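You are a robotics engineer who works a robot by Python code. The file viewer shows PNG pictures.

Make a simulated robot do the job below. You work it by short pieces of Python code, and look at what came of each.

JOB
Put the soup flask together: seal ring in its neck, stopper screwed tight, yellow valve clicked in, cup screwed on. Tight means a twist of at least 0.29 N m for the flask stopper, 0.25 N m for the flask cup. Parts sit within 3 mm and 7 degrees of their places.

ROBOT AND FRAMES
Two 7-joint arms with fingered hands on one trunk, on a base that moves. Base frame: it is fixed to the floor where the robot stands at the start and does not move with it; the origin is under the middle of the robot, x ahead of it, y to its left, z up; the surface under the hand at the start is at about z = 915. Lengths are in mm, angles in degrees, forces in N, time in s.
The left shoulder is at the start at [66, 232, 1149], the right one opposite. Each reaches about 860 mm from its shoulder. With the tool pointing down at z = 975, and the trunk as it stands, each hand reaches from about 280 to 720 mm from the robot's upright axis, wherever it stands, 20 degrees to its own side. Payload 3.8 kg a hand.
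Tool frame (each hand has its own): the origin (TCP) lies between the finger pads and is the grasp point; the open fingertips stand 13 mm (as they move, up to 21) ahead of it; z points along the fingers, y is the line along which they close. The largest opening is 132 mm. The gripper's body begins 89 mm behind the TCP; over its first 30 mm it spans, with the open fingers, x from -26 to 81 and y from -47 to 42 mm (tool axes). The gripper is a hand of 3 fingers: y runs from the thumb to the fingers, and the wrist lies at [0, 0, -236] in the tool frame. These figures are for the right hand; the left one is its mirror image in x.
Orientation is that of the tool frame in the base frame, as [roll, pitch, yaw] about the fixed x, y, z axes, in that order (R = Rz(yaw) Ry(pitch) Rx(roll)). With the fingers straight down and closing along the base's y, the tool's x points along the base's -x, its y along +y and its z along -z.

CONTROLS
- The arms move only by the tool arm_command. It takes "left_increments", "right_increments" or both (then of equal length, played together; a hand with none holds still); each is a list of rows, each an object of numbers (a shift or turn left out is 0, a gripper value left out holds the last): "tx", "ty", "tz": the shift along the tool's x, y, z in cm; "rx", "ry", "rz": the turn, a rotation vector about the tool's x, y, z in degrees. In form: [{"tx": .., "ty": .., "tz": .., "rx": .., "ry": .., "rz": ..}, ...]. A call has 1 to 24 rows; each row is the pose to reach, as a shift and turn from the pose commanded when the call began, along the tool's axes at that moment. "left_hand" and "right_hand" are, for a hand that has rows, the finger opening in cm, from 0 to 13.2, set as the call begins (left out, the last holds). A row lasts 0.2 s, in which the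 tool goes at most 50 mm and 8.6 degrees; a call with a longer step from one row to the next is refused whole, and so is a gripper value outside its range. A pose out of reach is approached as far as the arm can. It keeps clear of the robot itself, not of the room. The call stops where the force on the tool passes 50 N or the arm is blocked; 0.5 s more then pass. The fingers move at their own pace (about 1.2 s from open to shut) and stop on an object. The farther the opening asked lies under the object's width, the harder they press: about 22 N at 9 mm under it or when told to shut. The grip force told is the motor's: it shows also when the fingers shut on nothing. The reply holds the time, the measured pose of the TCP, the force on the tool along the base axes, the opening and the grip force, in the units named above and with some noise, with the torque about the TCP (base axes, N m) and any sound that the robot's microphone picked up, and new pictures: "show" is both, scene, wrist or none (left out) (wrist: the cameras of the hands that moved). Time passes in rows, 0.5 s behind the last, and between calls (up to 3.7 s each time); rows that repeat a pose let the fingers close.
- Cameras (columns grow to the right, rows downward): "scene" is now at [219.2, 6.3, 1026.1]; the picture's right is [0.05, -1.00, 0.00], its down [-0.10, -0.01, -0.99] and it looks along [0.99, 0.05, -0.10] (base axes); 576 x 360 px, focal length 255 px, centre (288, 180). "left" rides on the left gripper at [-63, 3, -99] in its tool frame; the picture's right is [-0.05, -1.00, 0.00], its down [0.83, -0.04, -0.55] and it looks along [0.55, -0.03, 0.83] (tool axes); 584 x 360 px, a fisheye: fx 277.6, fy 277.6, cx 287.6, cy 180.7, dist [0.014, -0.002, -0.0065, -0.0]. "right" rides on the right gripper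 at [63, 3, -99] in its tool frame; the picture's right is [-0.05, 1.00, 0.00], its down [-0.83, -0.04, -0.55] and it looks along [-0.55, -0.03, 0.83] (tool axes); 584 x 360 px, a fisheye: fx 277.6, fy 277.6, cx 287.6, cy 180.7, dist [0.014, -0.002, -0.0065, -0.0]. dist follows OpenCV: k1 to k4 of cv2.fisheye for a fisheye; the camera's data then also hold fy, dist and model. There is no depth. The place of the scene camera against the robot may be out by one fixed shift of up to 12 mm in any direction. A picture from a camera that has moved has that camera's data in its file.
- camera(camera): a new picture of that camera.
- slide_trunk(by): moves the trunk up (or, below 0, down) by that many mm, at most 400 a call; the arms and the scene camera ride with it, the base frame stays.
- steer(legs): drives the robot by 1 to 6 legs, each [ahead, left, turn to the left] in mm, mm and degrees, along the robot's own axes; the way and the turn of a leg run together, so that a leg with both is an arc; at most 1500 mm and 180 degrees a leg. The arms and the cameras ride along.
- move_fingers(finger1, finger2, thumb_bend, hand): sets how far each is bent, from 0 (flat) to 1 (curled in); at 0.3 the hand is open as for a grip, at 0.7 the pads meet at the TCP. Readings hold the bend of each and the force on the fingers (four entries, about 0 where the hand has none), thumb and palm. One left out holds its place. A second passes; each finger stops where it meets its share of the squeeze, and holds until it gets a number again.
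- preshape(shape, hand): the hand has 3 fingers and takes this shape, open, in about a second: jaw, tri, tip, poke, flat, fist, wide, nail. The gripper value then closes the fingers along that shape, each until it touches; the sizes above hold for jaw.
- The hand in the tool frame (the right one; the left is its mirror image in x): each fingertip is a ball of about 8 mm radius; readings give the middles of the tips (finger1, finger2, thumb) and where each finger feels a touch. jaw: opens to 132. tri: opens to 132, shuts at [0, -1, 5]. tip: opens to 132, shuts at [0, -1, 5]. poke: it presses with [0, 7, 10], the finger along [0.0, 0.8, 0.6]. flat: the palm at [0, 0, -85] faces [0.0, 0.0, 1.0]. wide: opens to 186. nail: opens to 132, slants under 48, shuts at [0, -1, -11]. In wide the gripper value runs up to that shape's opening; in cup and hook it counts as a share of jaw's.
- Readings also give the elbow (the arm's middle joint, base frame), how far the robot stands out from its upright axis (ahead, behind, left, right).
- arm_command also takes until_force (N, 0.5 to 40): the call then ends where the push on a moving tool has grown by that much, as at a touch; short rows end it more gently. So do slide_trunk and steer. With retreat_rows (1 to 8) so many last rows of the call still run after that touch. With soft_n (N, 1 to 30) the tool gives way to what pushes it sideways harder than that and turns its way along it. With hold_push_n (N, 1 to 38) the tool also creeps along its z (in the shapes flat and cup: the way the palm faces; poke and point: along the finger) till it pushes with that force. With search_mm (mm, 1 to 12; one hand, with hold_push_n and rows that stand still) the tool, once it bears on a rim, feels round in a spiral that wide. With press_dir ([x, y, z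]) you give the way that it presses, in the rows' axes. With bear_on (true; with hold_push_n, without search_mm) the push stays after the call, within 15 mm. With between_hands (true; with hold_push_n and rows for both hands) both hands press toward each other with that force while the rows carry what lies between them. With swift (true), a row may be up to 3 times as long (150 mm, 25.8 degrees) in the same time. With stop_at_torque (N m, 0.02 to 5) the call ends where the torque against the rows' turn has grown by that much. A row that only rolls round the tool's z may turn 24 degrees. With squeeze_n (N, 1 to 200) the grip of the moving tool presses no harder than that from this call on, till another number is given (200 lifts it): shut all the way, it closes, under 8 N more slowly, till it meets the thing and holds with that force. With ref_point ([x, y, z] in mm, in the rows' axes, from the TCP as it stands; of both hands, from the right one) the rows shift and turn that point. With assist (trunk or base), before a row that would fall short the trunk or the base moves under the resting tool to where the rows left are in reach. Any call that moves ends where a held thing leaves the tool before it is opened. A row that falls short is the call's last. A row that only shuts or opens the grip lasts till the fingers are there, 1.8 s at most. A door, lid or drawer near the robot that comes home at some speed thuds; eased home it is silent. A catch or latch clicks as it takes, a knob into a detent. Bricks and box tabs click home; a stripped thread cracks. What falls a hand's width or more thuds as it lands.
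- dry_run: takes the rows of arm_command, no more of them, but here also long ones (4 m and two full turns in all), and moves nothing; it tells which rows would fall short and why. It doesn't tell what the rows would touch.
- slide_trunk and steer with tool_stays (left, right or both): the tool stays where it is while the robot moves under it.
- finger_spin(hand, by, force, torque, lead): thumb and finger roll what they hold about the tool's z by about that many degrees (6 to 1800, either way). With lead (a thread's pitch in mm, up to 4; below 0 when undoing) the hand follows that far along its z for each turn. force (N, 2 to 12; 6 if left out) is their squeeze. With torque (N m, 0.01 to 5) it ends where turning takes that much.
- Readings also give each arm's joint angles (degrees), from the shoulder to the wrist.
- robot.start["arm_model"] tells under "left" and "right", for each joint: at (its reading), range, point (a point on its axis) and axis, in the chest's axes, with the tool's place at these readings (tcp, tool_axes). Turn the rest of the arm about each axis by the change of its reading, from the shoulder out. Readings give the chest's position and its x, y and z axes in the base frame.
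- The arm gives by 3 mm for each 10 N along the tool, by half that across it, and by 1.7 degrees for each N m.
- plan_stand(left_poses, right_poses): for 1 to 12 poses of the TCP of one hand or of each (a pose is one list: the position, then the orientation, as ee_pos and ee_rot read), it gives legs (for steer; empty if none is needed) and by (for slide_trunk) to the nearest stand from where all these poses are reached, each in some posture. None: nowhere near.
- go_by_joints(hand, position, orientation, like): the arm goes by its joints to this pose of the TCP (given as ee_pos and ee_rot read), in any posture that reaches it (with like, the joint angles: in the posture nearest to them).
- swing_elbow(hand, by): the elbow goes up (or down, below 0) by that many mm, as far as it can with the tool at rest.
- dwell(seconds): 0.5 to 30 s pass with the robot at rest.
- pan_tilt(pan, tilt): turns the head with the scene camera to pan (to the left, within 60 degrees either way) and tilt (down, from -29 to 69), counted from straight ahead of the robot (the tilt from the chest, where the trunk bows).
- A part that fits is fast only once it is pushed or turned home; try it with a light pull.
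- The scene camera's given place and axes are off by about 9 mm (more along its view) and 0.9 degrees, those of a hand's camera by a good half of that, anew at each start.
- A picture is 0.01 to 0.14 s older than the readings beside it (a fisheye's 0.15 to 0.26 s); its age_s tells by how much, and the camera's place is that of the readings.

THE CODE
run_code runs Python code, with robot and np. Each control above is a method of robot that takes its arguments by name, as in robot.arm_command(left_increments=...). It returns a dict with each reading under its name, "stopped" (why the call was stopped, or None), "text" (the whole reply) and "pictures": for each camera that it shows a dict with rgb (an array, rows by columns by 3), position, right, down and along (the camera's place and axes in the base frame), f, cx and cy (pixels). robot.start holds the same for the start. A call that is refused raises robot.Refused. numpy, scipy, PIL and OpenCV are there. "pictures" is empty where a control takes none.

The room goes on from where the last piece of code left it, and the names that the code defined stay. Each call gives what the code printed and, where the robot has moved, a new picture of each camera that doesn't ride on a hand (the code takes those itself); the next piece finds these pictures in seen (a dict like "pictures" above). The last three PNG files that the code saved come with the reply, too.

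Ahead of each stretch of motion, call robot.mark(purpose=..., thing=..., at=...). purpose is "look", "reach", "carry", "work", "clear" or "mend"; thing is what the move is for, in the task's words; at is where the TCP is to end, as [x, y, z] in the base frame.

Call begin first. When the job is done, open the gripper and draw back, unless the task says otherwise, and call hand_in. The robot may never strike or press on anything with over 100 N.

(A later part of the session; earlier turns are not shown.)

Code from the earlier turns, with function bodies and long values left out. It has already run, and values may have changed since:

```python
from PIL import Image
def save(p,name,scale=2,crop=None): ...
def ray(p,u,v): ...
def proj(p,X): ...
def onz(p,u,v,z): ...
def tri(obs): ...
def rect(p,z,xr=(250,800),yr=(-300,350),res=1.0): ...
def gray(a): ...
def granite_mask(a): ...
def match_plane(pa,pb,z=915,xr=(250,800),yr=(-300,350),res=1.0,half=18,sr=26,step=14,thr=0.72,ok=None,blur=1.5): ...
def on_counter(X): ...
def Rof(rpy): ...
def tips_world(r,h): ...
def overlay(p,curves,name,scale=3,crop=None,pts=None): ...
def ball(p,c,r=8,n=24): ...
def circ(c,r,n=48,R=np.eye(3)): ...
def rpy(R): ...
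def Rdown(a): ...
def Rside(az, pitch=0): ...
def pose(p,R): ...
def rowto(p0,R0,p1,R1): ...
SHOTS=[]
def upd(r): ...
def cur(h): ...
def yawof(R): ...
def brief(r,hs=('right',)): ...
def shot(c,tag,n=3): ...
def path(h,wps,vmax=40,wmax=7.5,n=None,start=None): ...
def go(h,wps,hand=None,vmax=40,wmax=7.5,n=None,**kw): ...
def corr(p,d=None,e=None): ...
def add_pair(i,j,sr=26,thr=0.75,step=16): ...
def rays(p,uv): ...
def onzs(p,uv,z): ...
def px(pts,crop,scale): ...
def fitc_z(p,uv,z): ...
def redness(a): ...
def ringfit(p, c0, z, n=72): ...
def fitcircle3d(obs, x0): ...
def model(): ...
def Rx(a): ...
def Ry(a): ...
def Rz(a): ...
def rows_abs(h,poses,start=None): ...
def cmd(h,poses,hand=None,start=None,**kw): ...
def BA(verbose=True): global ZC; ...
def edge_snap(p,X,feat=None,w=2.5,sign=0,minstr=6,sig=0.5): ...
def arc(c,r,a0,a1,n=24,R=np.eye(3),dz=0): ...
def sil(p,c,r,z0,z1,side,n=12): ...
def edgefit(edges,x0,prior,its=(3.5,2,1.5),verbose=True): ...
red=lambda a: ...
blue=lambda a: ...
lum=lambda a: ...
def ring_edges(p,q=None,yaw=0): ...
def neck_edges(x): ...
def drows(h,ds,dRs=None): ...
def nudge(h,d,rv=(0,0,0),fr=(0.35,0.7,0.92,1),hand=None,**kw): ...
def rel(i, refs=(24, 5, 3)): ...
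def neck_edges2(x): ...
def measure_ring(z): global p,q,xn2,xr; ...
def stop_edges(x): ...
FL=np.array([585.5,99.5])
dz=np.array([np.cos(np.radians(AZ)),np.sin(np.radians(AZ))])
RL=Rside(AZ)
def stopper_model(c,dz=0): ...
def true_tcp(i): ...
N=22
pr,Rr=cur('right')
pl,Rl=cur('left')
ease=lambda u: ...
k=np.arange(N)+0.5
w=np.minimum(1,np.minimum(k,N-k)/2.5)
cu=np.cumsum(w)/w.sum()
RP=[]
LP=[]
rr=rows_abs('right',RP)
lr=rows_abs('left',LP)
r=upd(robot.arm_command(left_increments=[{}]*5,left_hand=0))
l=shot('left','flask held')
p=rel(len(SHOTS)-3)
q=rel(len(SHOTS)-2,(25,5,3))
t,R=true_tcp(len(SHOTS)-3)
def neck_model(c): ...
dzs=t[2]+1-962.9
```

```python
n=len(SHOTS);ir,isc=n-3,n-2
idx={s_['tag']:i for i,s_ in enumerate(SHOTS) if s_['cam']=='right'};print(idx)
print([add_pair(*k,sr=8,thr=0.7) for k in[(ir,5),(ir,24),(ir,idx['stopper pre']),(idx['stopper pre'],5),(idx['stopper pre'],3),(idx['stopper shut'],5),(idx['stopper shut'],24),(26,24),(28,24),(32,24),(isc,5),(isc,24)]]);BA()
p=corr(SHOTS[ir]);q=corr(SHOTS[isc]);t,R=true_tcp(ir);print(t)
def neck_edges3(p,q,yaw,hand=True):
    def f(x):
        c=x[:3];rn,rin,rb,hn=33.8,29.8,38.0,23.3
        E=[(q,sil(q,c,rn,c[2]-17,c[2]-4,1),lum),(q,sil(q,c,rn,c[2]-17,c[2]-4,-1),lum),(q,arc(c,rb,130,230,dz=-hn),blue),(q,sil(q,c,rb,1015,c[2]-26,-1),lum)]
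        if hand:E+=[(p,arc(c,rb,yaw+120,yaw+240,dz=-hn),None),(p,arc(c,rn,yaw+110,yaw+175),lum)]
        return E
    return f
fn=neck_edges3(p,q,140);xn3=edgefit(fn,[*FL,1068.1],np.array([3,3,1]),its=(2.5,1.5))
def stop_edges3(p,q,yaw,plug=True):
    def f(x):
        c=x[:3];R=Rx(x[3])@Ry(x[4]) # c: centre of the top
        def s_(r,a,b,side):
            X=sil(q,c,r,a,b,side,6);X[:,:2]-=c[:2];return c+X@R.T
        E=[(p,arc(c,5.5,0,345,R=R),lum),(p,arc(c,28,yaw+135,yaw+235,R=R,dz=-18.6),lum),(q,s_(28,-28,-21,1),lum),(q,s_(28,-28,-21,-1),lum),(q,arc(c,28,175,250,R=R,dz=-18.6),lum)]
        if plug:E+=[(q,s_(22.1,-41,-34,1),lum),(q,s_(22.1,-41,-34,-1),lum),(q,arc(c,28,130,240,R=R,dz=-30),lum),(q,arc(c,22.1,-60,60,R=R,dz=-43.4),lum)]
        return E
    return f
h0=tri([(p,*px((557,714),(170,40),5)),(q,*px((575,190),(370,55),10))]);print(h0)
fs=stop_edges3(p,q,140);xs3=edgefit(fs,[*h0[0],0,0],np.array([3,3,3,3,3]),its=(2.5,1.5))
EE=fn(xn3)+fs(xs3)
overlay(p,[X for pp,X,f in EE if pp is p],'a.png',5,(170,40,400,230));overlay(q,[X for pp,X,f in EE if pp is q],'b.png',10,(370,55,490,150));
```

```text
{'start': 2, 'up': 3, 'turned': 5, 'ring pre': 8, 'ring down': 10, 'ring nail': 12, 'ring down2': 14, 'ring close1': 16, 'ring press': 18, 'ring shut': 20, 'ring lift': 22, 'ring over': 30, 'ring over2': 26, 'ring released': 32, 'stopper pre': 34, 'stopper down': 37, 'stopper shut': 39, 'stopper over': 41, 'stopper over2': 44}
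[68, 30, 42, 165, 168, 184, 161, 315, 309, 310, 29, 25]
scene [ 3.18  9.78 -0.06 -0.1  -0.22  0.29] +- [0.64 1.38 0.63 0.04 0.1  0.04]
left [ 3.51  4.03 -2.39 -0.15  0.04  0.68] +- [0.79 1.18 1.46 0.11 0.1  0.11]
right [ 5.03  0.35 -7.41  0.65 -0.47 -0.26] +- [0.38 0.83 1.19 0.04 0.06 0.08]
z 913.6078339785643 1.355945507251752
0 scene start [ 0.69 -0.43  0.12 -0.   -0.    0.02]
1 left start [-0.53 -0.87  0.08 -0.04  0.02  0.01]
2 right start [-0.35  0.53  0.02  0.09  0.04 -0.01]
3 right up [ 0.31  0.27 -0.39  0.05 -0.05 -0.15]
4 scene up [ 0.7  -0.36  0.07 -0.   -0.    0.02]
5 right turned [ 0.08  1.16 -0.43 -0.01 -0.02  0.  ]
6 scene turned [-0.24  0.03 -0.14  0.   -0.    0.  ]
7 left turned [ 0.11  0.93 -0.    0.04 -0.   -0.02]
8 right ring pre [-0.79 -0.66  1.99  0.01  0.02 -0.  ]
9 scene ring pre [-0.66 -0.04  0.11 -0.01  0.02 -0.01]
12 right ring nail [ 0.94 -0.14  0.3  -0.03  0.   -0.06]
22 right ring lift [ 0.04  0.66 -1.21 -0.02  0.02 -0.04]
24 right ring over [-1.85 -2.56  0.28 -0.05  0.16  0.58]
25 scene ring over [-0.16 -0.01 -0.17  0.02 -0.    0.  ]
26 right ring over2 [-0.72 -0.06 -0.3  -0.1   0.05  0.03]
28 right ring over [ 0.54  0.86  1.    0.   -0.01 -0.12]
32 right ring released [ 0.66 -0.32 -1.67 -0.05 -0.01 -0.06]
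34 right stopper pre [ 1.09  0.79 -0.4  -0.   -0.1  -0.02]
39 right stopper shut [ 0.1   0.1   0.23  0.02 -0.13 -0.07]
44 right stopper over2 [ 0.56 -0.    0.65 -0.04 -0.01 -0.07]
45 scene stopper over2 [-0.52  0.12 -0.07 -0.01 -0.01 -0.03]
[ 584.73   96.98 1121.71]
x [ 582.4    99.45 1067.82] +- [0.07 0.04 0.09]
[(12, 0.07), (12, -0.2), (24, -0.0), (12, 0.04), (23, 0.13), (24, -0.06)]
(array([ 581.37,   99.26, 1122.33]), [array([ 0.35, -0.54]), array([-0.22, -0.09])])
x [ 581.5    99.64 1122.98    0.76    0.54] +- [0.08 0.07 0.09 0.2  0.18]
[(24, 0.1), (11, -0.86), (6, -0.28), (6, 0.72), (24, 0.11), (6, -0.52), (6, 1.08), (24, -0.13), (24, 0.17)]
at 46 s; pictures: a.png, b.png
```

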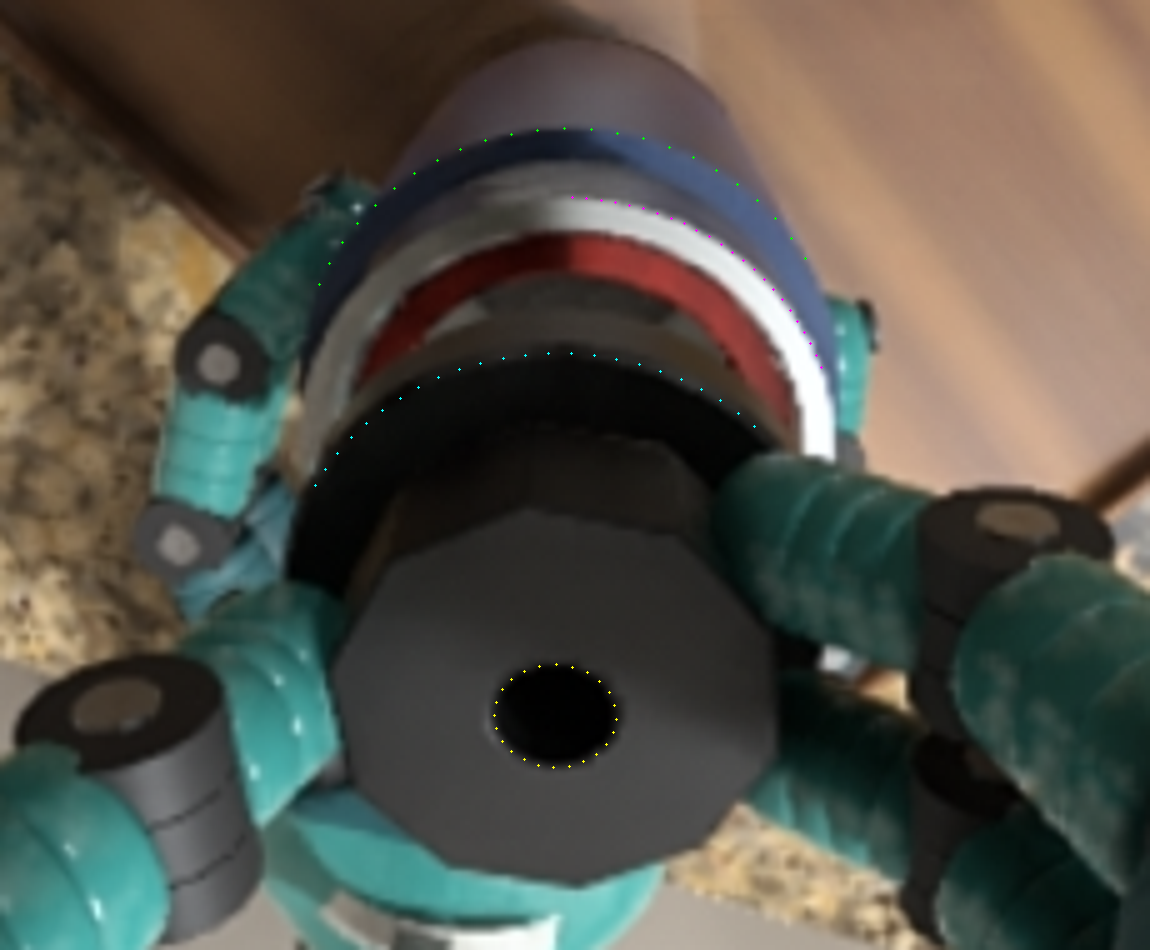

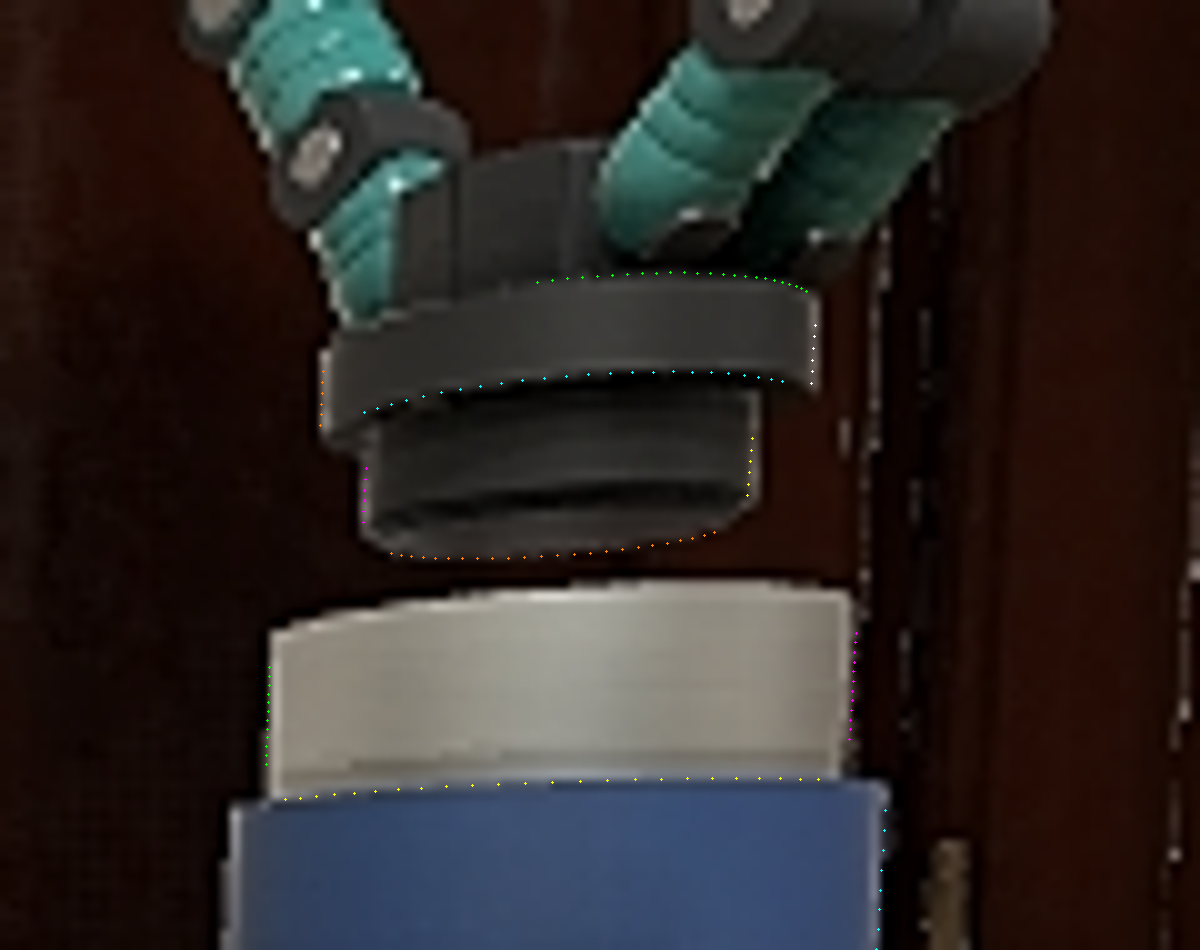

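```python
robot.mark(purpose='carry',thing='flask stopper',at=[584,98,1096])
zs=[2,6,10,13,15,17,19,20.5,22,23,24,25,26,27,28,29,30,31]
ds=[(1.3*min(1,(k+1)/3),-0.6*min(1,(k+1)/3),-z) for k,z in enumerate(zs)]
r=upd(robot.arm_command(right_increments=drows('right',ds),until_force=4));brief(r,('left','right'))
def measure_stop(yaw,z,plug=False,tag='stopper in'):
    global p,q,xn3,xs3
    shot('right',tag);shot('scene',tag)
    p=rel(len(SHOTS)-2,(44,24,5));q=rel(len(SHOTS)-1,(45,25,5))
    fn=neck_edges3(p,q,yaw);xn3=edgefit(fn,xn3,np.array([3,3,1]),its=(2.5,1.5))
    h=onz(p,281.0,182.4,z)
    fs=stop_edges3(p,q,yaw,plug);xs3=edgefit(fs,[*h,0,0],np.array([3,3,3,1.5,1.5]),its=(3,2,1.5))
    print('stopper top - neck',xs3[:3]-xn3)
    EE=fn(xn3)+fs(xs3)
    overlay(p,[X for pp,X,f in EE if pp is p],'a.png',5,(170,40,400,230));overlay(q,[X for pp,X,f in EE if pp is q],'b.png',10,(370,55,490,150));
measure_stop(140,r['right_ee_pos'][2]+2)
```

```text
t 50.0 stopped: stopped in row 17 (right hand): the force on the tool changed by as much as was asked; the commanded pose now lies on the row's line, as far along as the tool got
  left pos [583.4, 100.8, 999.6] rot [23.6, 89.9, -31.5] yaw -55.1 F [1.6, 0.1, 0.6] M [-0.02, 0.01, 0.06] open 67.8 grip 22.0
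    tips [[-11.6, 40.4, 4.1], [12.5, 40.4, 5.1], [-0.4, -46.2, 3.4]] ff [11.0, 10.9, 0.1, 0.1, 21.0, 0.0] q [72.9, 29.0, -46.9, 80.3, 130.1, -27.0, 18.4]
  right pos [583.4, 98.4, 1094.9] rot [179.9, 0.3, -40.0] yaw 140.0 F [-0.7, -0.1, 1.1] M [-0.03, 0.04, 0.01] open 34.8 grip 21.7
    tips [[11.6, 22.1, 4.5], [-12.0, 23.5, 3.8], [-0.3, -25.5, 3.4]] ff [10.5, 11.5, 0.1, 0.1, 20.0, 0.1] q [120.8, 52.7, -72.8, 69.9, 104.1, -104.7, -158.6]
    left_touch : [[-12.6, 34.9, 4.9], [12.2, 35.1, 5.7], [-0.2, -39.7, 3.8]]
    right_touch : [[9.0, 17.4, 5.2], [-9.8, 17.8, 3.8], [-1.9, -20.1, 3.1]]
    right joints allow a turn about the tool's z of : [340.0, -10.0]
    stopped in row 17 (right hand) : the force on the tool changed by as much as was asked; the commanded pose now lies on the row's line, as far along as the tool got
right n 207 e [ 1.66 -0.2   0.   -0.1  -0.06 -0.07]
scene n 309 e [-0.52  0.31  0.08 -0.01  0.02 -0.07]
x [ 582.34   99.72 1067.82] +- [0.07 0.04 0.09]
[(12, 0.19), (12, -0.06), (24, -0.0), (12, 0.19), (22, 0.19), (23, -0.21)]
x [ 582.47   99.29 1098.06    0.37   -0.99] +- [0.07 0.1  0.16 0.37 0.25]
[(24, 0.02), (12, 0.04), (6, -0.95), (6, 0.2), (24, 0.06)]
stopper top - neck [ 0.13 -0.44 30.25]
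at 50 s; pictures: scene, a.png, b.png
```

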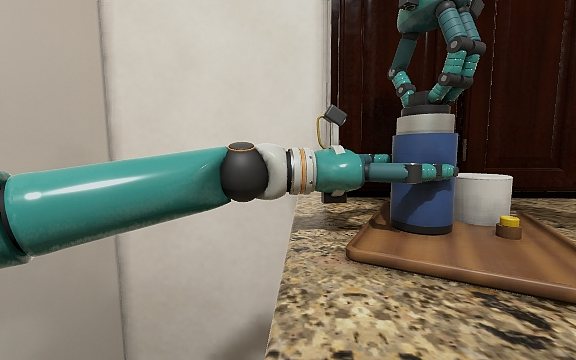

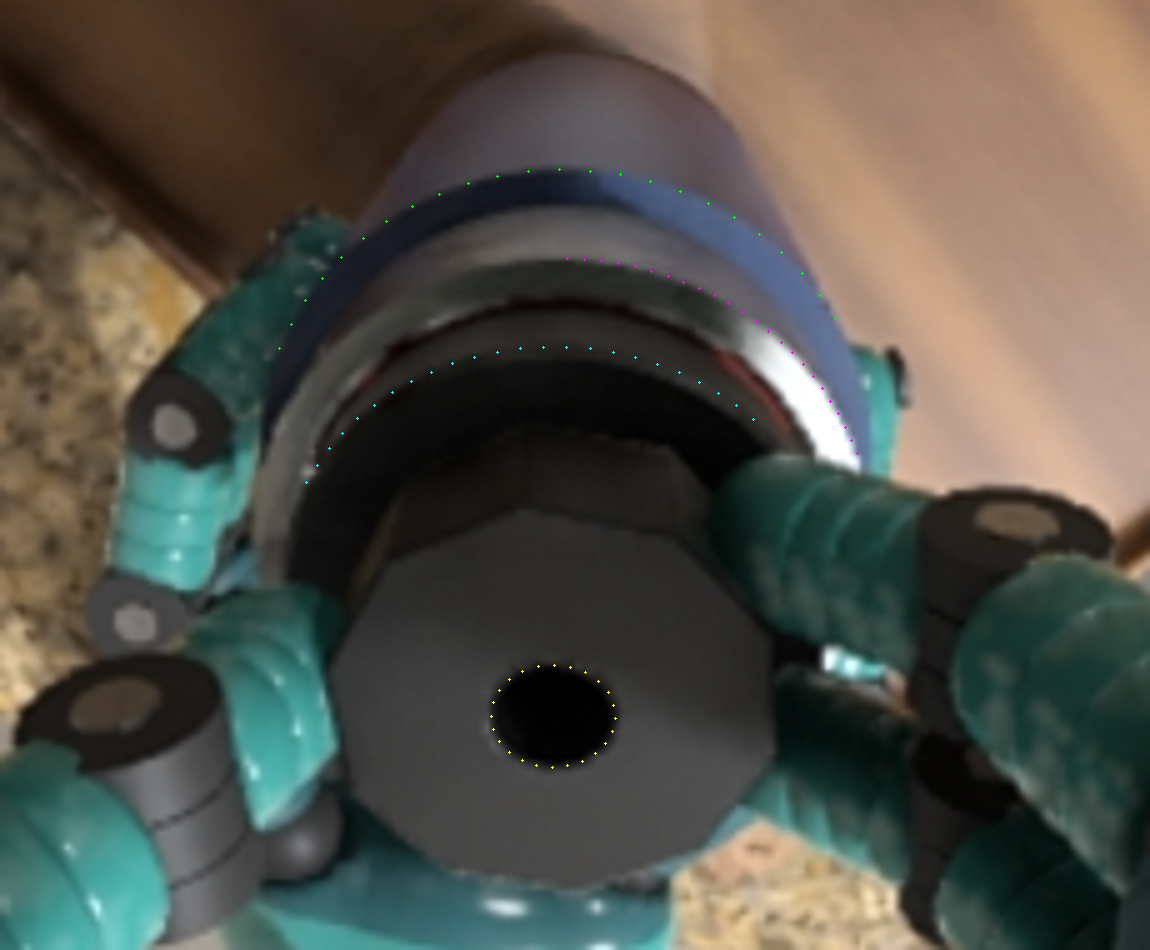

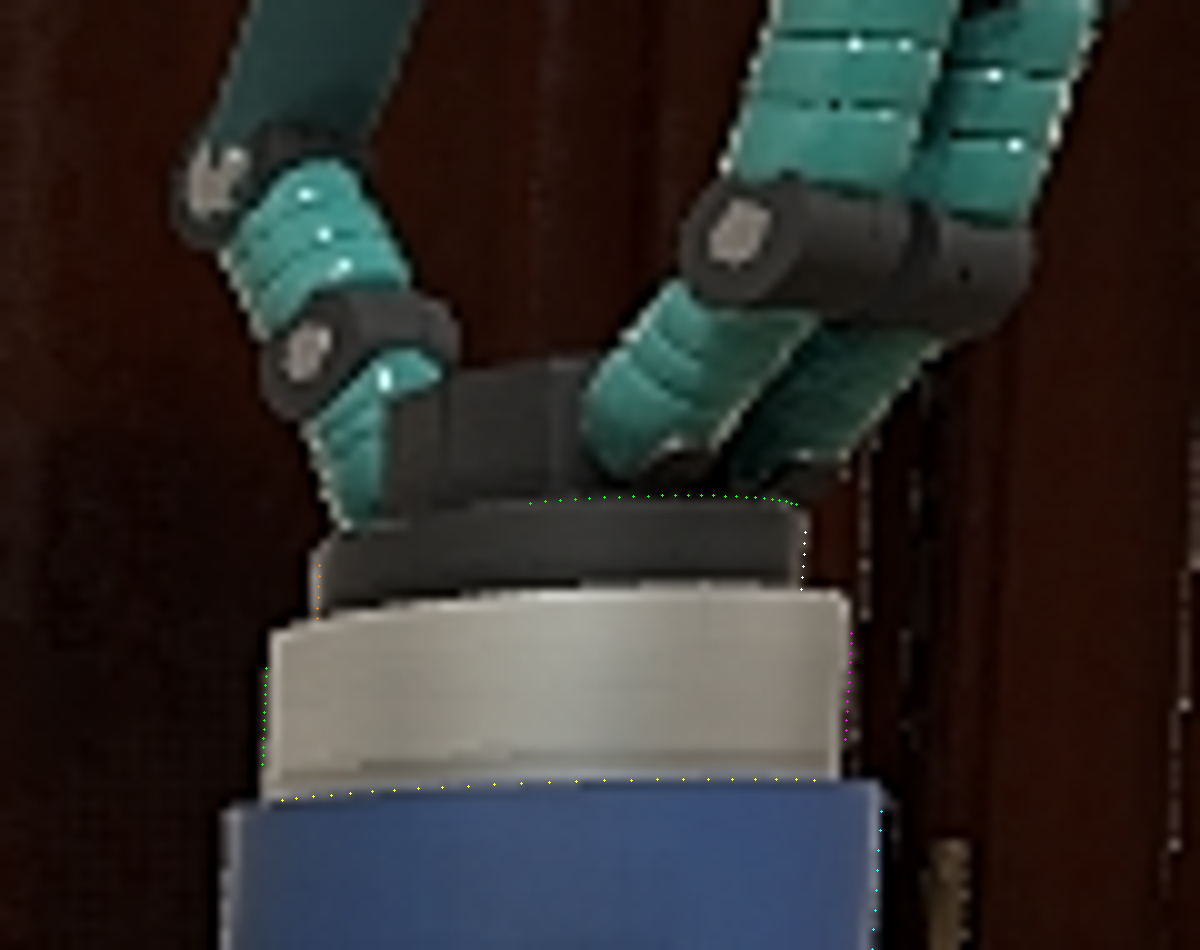

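```python
robot.mark(purpose='work',thing='flask stopper',at=[583.5,98.4,1092])
ang=np.cumsum([4,8]+[12]*17+[8,4]);print(ang[-1])
r=upd(robot.arm_command(right_increments=[dict(rz=float(a)) for a in ang],hold_push_n=6,stop_at_torque=0.2));brief(r,('left','right'))
measure_stop(yawof(cur('right')[1]),r['right_ee_pos'][2]+2.5)
```

```text
228
t 54.5 stopped: None
  left pos [583.4, 100.5, 999.6] rot [33.1, 89.8, -21.9] yaw -55.0 F [2.6, -1.2, -0.4] M [0.01, 0.01, 0.02] open 67.8 grip 21.9
    tips [[-11.6, 40.4, 4.1], [12.5, 40.4, 5.1], [-0.4, -46.2, 3.4]] ff [11.4, 11.3, 0.0, 0.0, 21.1, 0.0] q [73.0, 29.0, -46.9, 80.2, 130.1, -27.1, 18.3]
  right pos [583.8, 99.8, 1093.4] rot [179.8, -0.1, 92.4] yaw -87.6 F [-1.6, 2.7, 4.5] M [-0.01, 0.03, 0.05] open 34.6 grip 22.0
    tips [[12.4, 20.6, 5.1], [-12.0, 23.5, 3.8], [-0.6, -26.2, 4.3]] ff [10.3, 10.0, 0.0, 0.0, 20.6, 0.1] q [122.8, 53.1, -77.1, 70.3, 106.3, -102.2, 68.8]
    left_touch : [[-11.9, 34.7, 5.4], [12.4, 34.9, 5.2], [-0.6, -40.0, 4.0]]
    right_touch : [[10.2, 17.4, 5.6], [-9.8, 18.2, 4.5], [-0.4, -20.9, 4.3]]
    right joints allow a turn about the tool's z of : [100.0, -240.0]
right n 16 e [-0.48  0.68  0.84  0.05  0.19  1.83]
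scene n 297 e [-0.65  0.34  0.23 -0.01  0.04 -0.08]
x [ 583.15   99.12 1067.91] +- [0.07 0.04 0.09]
[(12, -0.11), (12, -0.21), (24, -0.03), (12, 0.09), (23, -0.02), (17, -0.03)]
x [ 583.14   98.19 1095.24   -0.71    2.07] +- [0.06 0.11 0.19 0.32 0.46]
[(24, 0.2), (14, -0.18), (1, -1.76), (5, -0.71), (19, 0.02)]
stopper top - neck [-0.   -0.93 27.34]
at 55 s; pictures: scene, a.png, b.png
```

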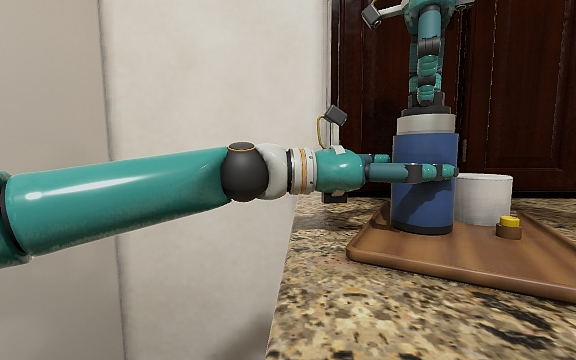

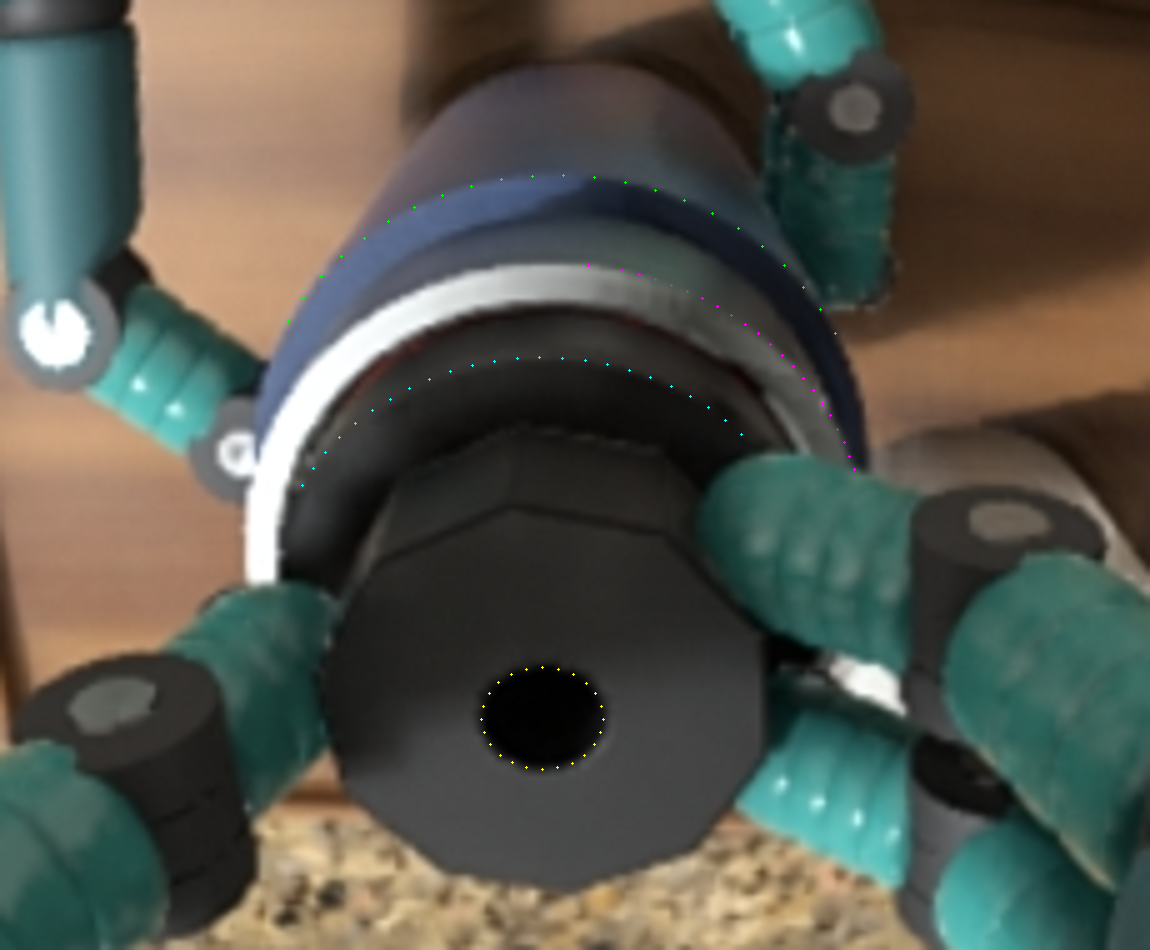

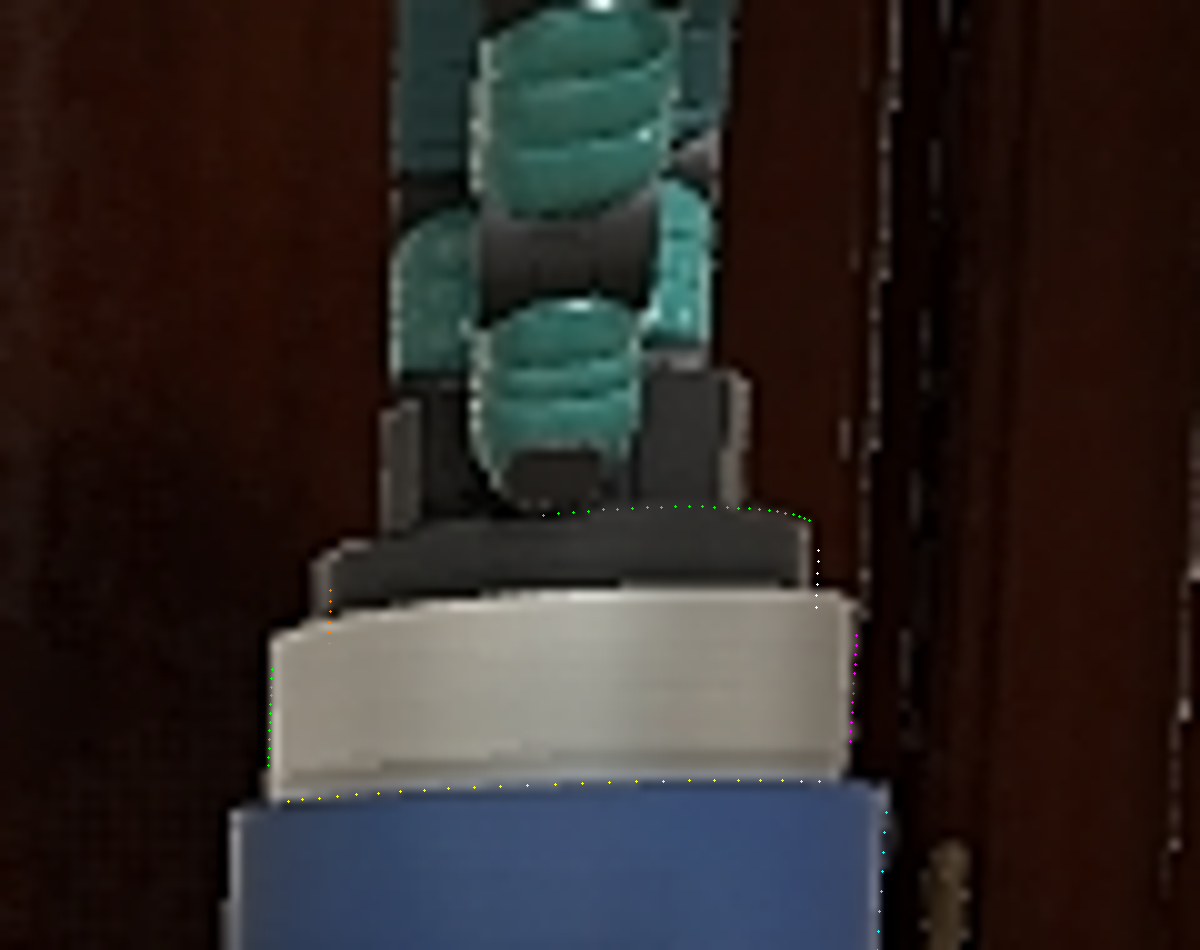

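```python
ang=np.cumsum([3]+[5]*18+[3]);print(ang[-1])
r=upd(robot.arm_command(right_increments=[dict(rz=float(a)) for a in ang],hold_push_n=6,stop_at_torque=0.25));brief(r,('left','right'))
q=shot('scene','stopper turn2');save(q,'b.png',10,(370,55,490,150))
```

```text
96
t 58.9 stopped: None
  left pos [583.3, 100.9, 999.7] rot [22.5, 89.9, -32.6] yaw -55.1 F [0.6, 0.9, 0.5] M [0.01, 0.04, -0.08] open 67.8 grip 22.0
    tips [[-11.6, 40.4, 4.1], [12.5, 40.4, 5.1], [-0.4, -46.2, 3.4]] ff [11.4, 11.2, 0.0, 0.1, 21.2, 0.0] q [72.9, 29.0, -46.8, 80.2, 130.1, -27.2, 18.3]
  right pos [585.0, 97.3, 1093.5] rot [-179.8, 0.0, -4.0] yaw 176.0 F [-2.6, -2.1, 3.9] M [0.0, 0.0, 0.04] open 34.2 grip 22.5
    tips [[12.4, 20.6, 5.1], [-12.0, 23.5, 3.8], [-0.6, -26.2, 4.3]] ff [10.5, 11.6, 0.1, 0.1, 18.8, 0.0] q [124.4, 53.5, -80.3, 70.1, 108.5, -100.7, 164.3]
    left_touch : [[-11.6, 35.6, 5.6], [12.3, 34.4, 5.6], [0.8, -39.9, 4.2]]
    right_touch : [[10.3, 17.1, 4.7], [-9.6, 18.0, 4.0], [-1.4, -21.2, 4.0]]
    right joints allow a turn about the tool's z of : [10.0, -340.0]
at 59 s; pictures: scene, b.png
```

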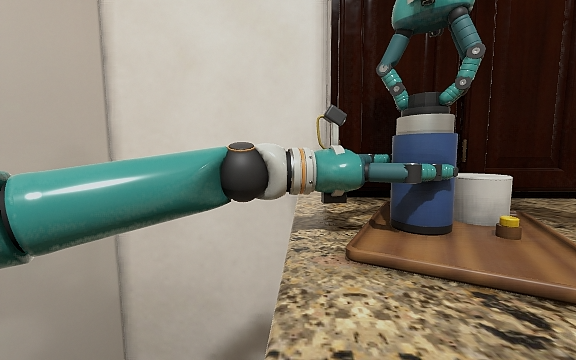

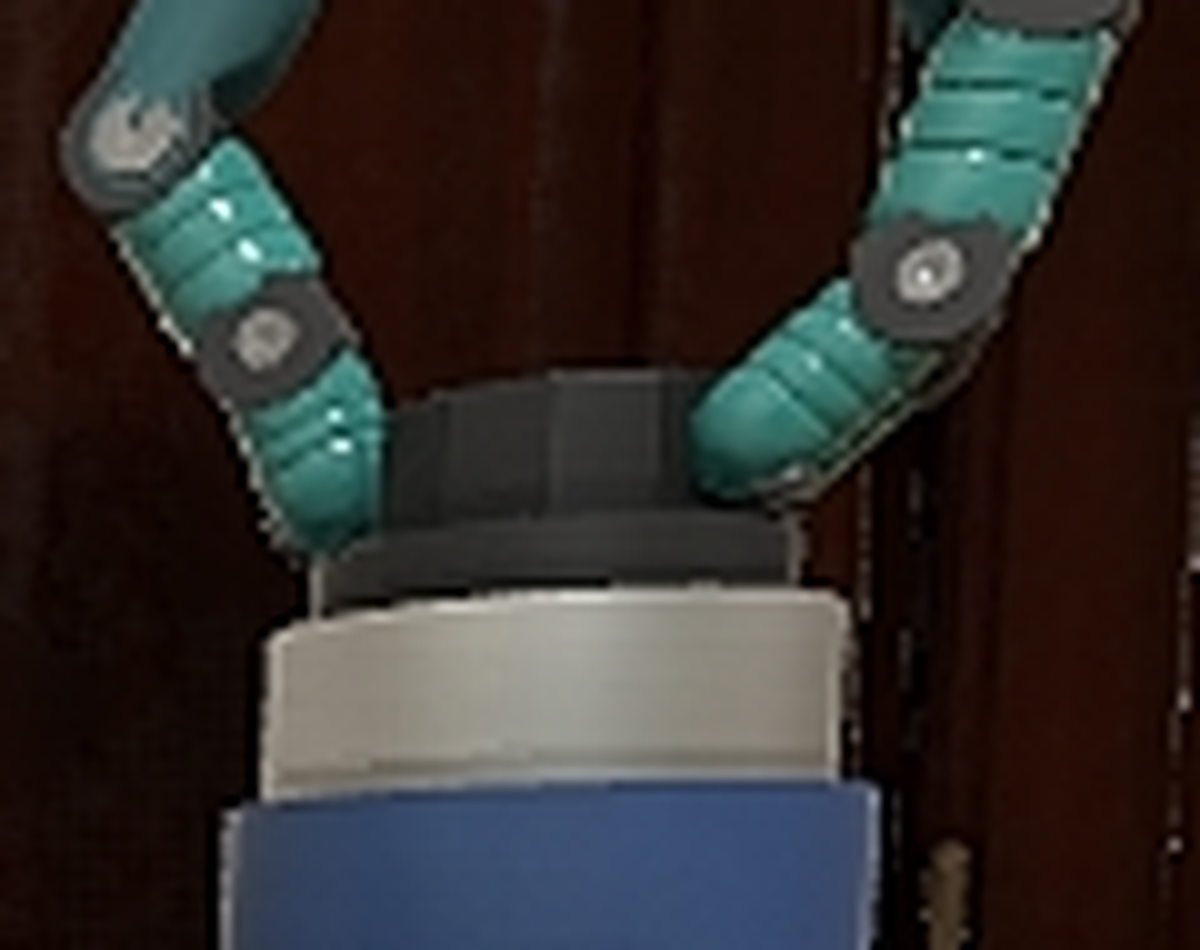

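```python
back=np.cumsum([8,16]+[22]*11+[14,8]);print(back[-1])
rows=[dict(tz=-0.2),dict(tz=-0.35)]+[dict(tz=-0.35,rz=-float(a)) for a in back]+[dict(tz=-0.12,rz=-float(back[-1]))]
r=upd(robot.arm_command(right_increments=rows,right_hand=5.0));brief(r)
shot('right','regrip');q=shot('scene','regrip');save(SHOTS[-2],'a.png',5,(170,40,400,230));save(q,'b.png',10,(370,55,490,150))
```

```text
288
t 62.7 stopped: None
  right pos [584.9, 98.8, 1091.7] rot [180.0, 0.1, -75.9] yaw 104.1 F [-0.4, -0.2, -0.7] M [-0.03, -0.01, 0.0] open 49.8 grip 0.0
    tips [[11.8, 32.8, 5.2], [-11.3, 33.7, 6.7], [0.0, -34.3, 4.2]] ff [0.1, 0.1, 0.0, 0.0, 0.1, 0.0] q [119.4, 52.4, -69.7, 70.3, 101.9, -106.1, -122.1]
    left_touch : [[-11.5, 35.3, 5.3], [11.3, 34.6, 5.0], [0.9, -39.7, 4.2]]
    right joints allow a turn about the tool's z of : [300.0, -50.0]
at 63 s; pictures: scene, a.png, b.png
```

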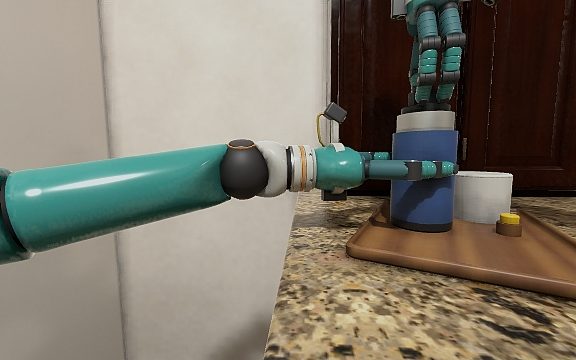

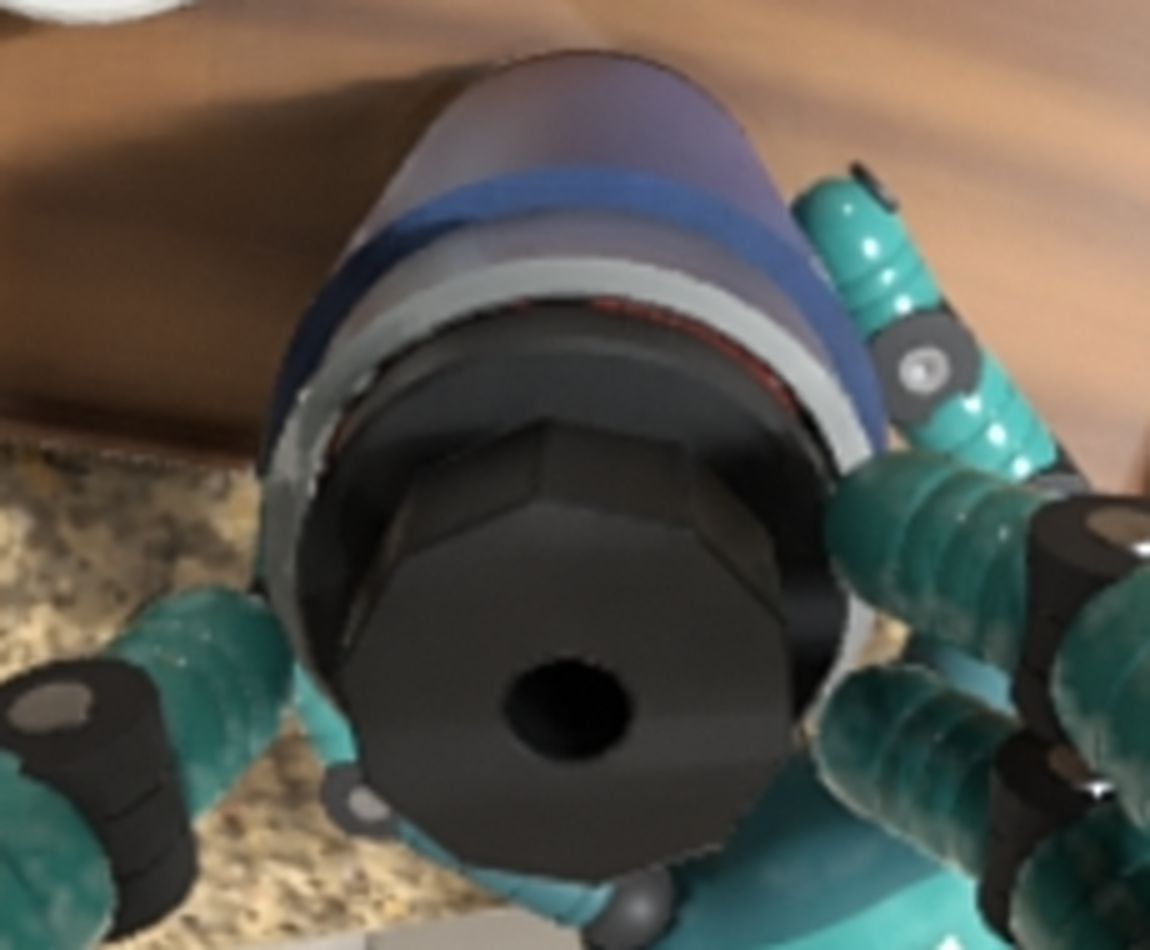

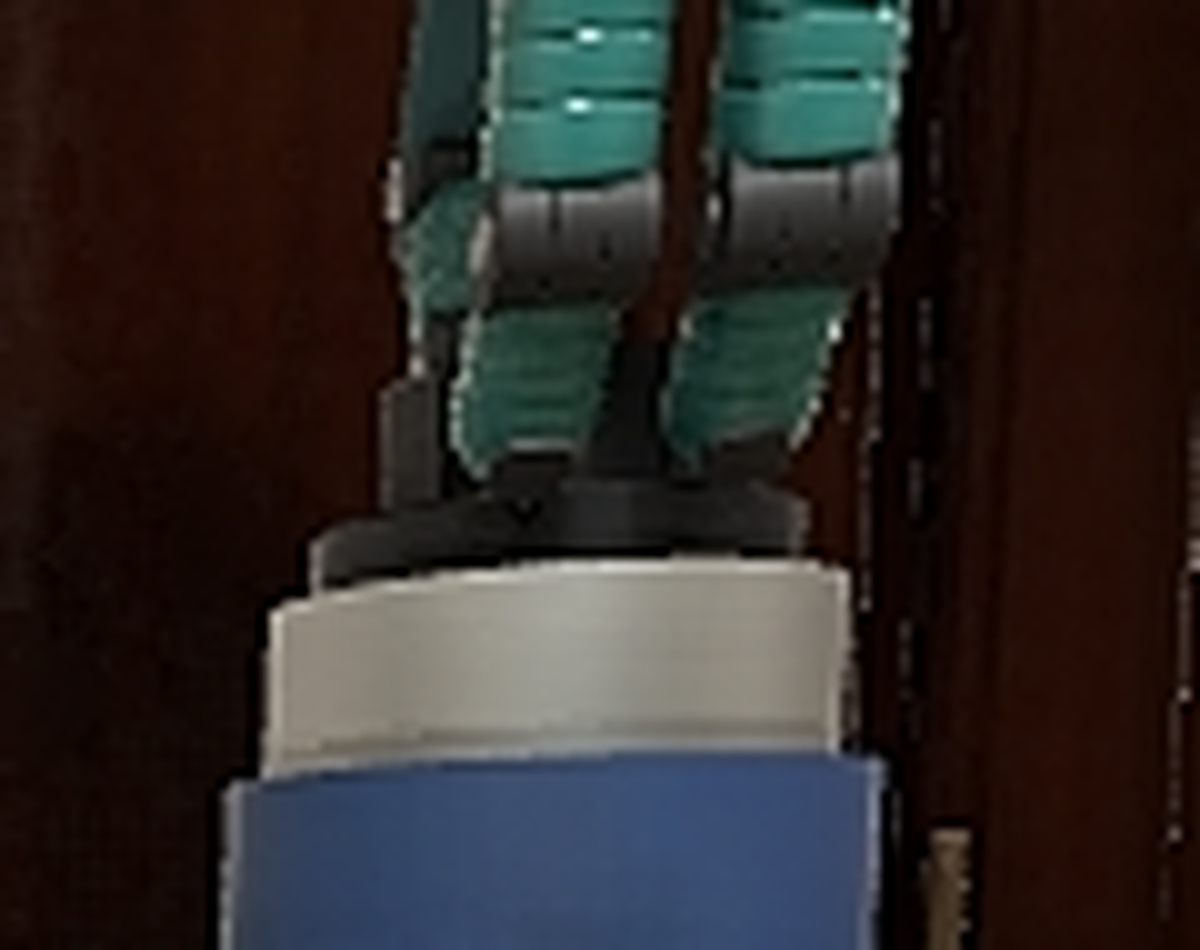

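```python
r=upd(robot.arm_command(right_increments=[dict(ty=0.08)]*3,right_hand=0));brief(r,('left','right'))
ang=np.cumsum([3]+[6]*23);print(ang[-1])
r=upd(robot.arm_command(right_increments=[dict(rz=float(a)) for a in ang],hold_push_n=5,stop_at_torque=0.25));brief(r,('left','right'))
q=shot('scene','stopper turn3');save(q,'b.png',10,(370,55,490,150))
```

```text
t 64.3 stopped: None
  left pos [583.4, 100.8, 999.7] rot [43.9, 89.9, -11.0] yaw -54.9 F [1.0, 1.0, -0.1] M [0.0, -0.01, 0.02] open 67.8 grip 21.9
    tips [[-11.6, 40.4, 4.1], [12.5, 40.4, 5.1], [-0.4, -46.2, 3.4]] ff [11.0, 11.1, 0.1, 0.0, 21.6, 0.0] q [73.5, 29.5, -47.1, 80.9, 129.9, -26.5, 19.0]
  right pos [584.0, 97.5, 1091.9] rot [179.6, 0.1, -76.2] yaw 103.8 F [0.1, -0.6, 1.4] M [-0.06, 0.23, -0.06] open 37.6 grip 21.9
    tips [[11.1, 28.0, 4.6], [-11.5, 27.8, 6.2], [0.7, -26.8, 4.5]] ff [9.4, 11.1, 0.1, 0.0, 20.2, 0.1] q [119.4, 52.4, -69.6, 70.1, 102.1, -106.3, -121.9]
    left_mean force : [0.99, 0.29, 0.32]
    left_touch : [[-12.4, 35.7, 4.4], [11.7, 33.9, 5.1], [-0.1, -39.5, 3.5]]
    right_mean force : [-0.64, -0.51, 1.2]
    right_touch : [[6.9, 28.2, 14.5], [-7.2, 27.9, 15.6], [-1.5, -19.6, 3.7]]
    right joints allow a turn about the tool's z of : [300.0, -50.0]
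141
t 69.5 stopped: None
  left pos [584.1, 102.8, 1000.1] rot [-46.1, 89.8, -101.2] yaw -55.1 F [3.0, 1.4, 0.2] M [-0.03, 0.08, -0.03] open 67.8 grip 22.2
    tips [[-11.6, 40.4, 4.1], [12.5, 40.4, 5.1], [-0.4, -46.2, 3.4]] ff [12.3, 11.6, 0.1, 0.0, 20.6, 0.0] q [73.6, 29.4, -47.0, 80.7, 130.0, -26.7, 19.1]
  right pos [583.2, 99.5, 1090.4] rot [179.7, -0.3, 143.2] yaw -36.8 F [-2.9, -1.1, 4.4] M [0.12, -0.09, 0.02] open 37.6 grip 21.8
    tips [[11.1, 28.0, 4.6], [-11.5, 27.8, 6.2], [-0.1, -26.2, 4.0]] ff [9.4, 10.9, 0.0, 0.1, 24.0, 0.0] q [120.0, 52.9, -70.9, 71.0, 102.9, -104.9, 19.1]
    left_touch : [[-11.9, 34.7, 4.9], [10.7, 35.0, 4.8], [0.2, -40.0, 4.3]]
    right_touch : [[7.2, 27.7, 14.3], [-6.7, 27.9, 14.9], [-1.0, -19.8, 4.4]]
    right joints allow a turn about the tool's z of : [150.0, -190.0]
at 70 s; pictures: scene, b.png
```

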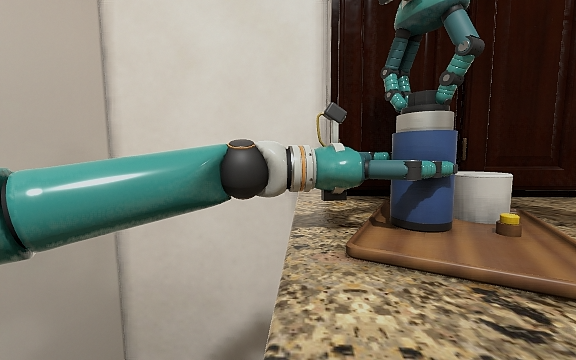

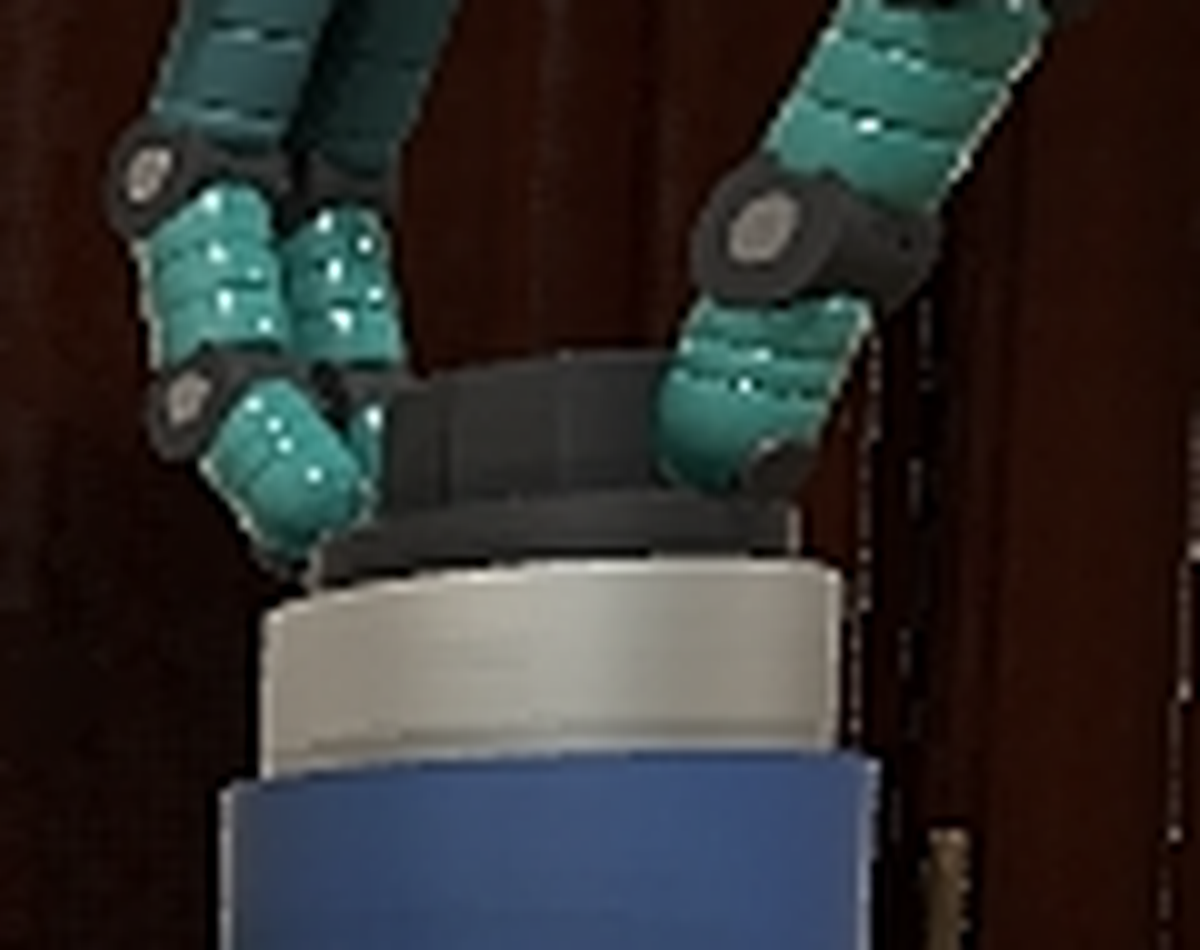

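```python
def col_edge(img,cols,r0,r1,sign):
    g=img[r0:r1,cols[0]:cols[1]].astype(float).mean(1)
    from scipy.ndimage import gaussian_filter1d
    rr=np.arange(0,r1-r0-1,0.05);v=np.interp(rr,np.arange(r1-r0),g);d=gaussian_filter1d(v,14,order=1)*sign
    return r0+rr[d.argmax()]
for i,sh in enumerate(SHOTS):
    if sh['cam']=='scene' and i>=47:
        a=sh['rgb'].astype(float);G=a[...,1];L=a.mean(2);B=a[...,2]-a[...,0]
        print(i,sh['tag'],sh['position'],'rim',[round(col_edge(L,c,106,120,1),2) for c in((414,420),(424,430),(432,438))],'shoulder',round(col_edge(B,(420,432),125,138,1),2),'knob top',[round(col_edge(G,c,85,97,1),2) for c in((414,419),(421,425),(426,430))])
shot('right','turn3');save(SHOTS[-1],'a.png',5,(170,40,400,230))
ims=[np.array(Image.fromarray(np.clip(sh['rgb'][80:135,392:462].astype(float)*2.2,0,255).astype(np.uint8)).resize((490,385),Image.BICUBIC)) for i,sh in enumerate(SHOTS) if sh['cam']=='scene' and i>=47]
while len(ims)%3: ims.append(ims[0]*0)
Image.fromarray(np.vstack([np.hstack(ims[k:k+3]) for k in range(0,len(ims),3)])).save('b.png')
```

```text
48 stopper in [ 196.3   98.7 1030.4] rim [np.float64(114.25), np.float64(113.4), np.float64(113.05)] shoulder 132.7 knob top [np.float64(91.7), np.float64(90.55), np.float64(90.1)]
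50 stopper in [ 196.1   98.8 1030.5] rim [np.float64(114.4), np.float64(113.5), np.float64(113.25)] shoulder 132.95 knob top [np.float64(87.15), np.float64(85.8), np.float64(94.55)]
51 stopper turn2 [ 196.1   98.7 1030.5] rim [np.float64(114.35), np.float64(113.5), np.float64(113.25)] shoulder 132.8 knob top [np.float64(93.3), np.float64(92.3), np.float64(91.5)]
53 regrip [ 196.1   98.6 1027.3] rim [np.float64(111.5), np.float64(110.55), np.float64(110.4)] shoulder 130.2 knob top [np.float64(86.7), np.float64(85.8), np.float64(85.8)]
54 stopper turn3 [ 195.9   98.6 1027.4] rim [np.float64(111.45), np.float64(110.55), np.float64(110.4)] shoulder 129.95 knob top [np.float64(91.35), np.float64(90.4), np.float64(89.5)]
at 70 s; pictures: a.png, b.png
```

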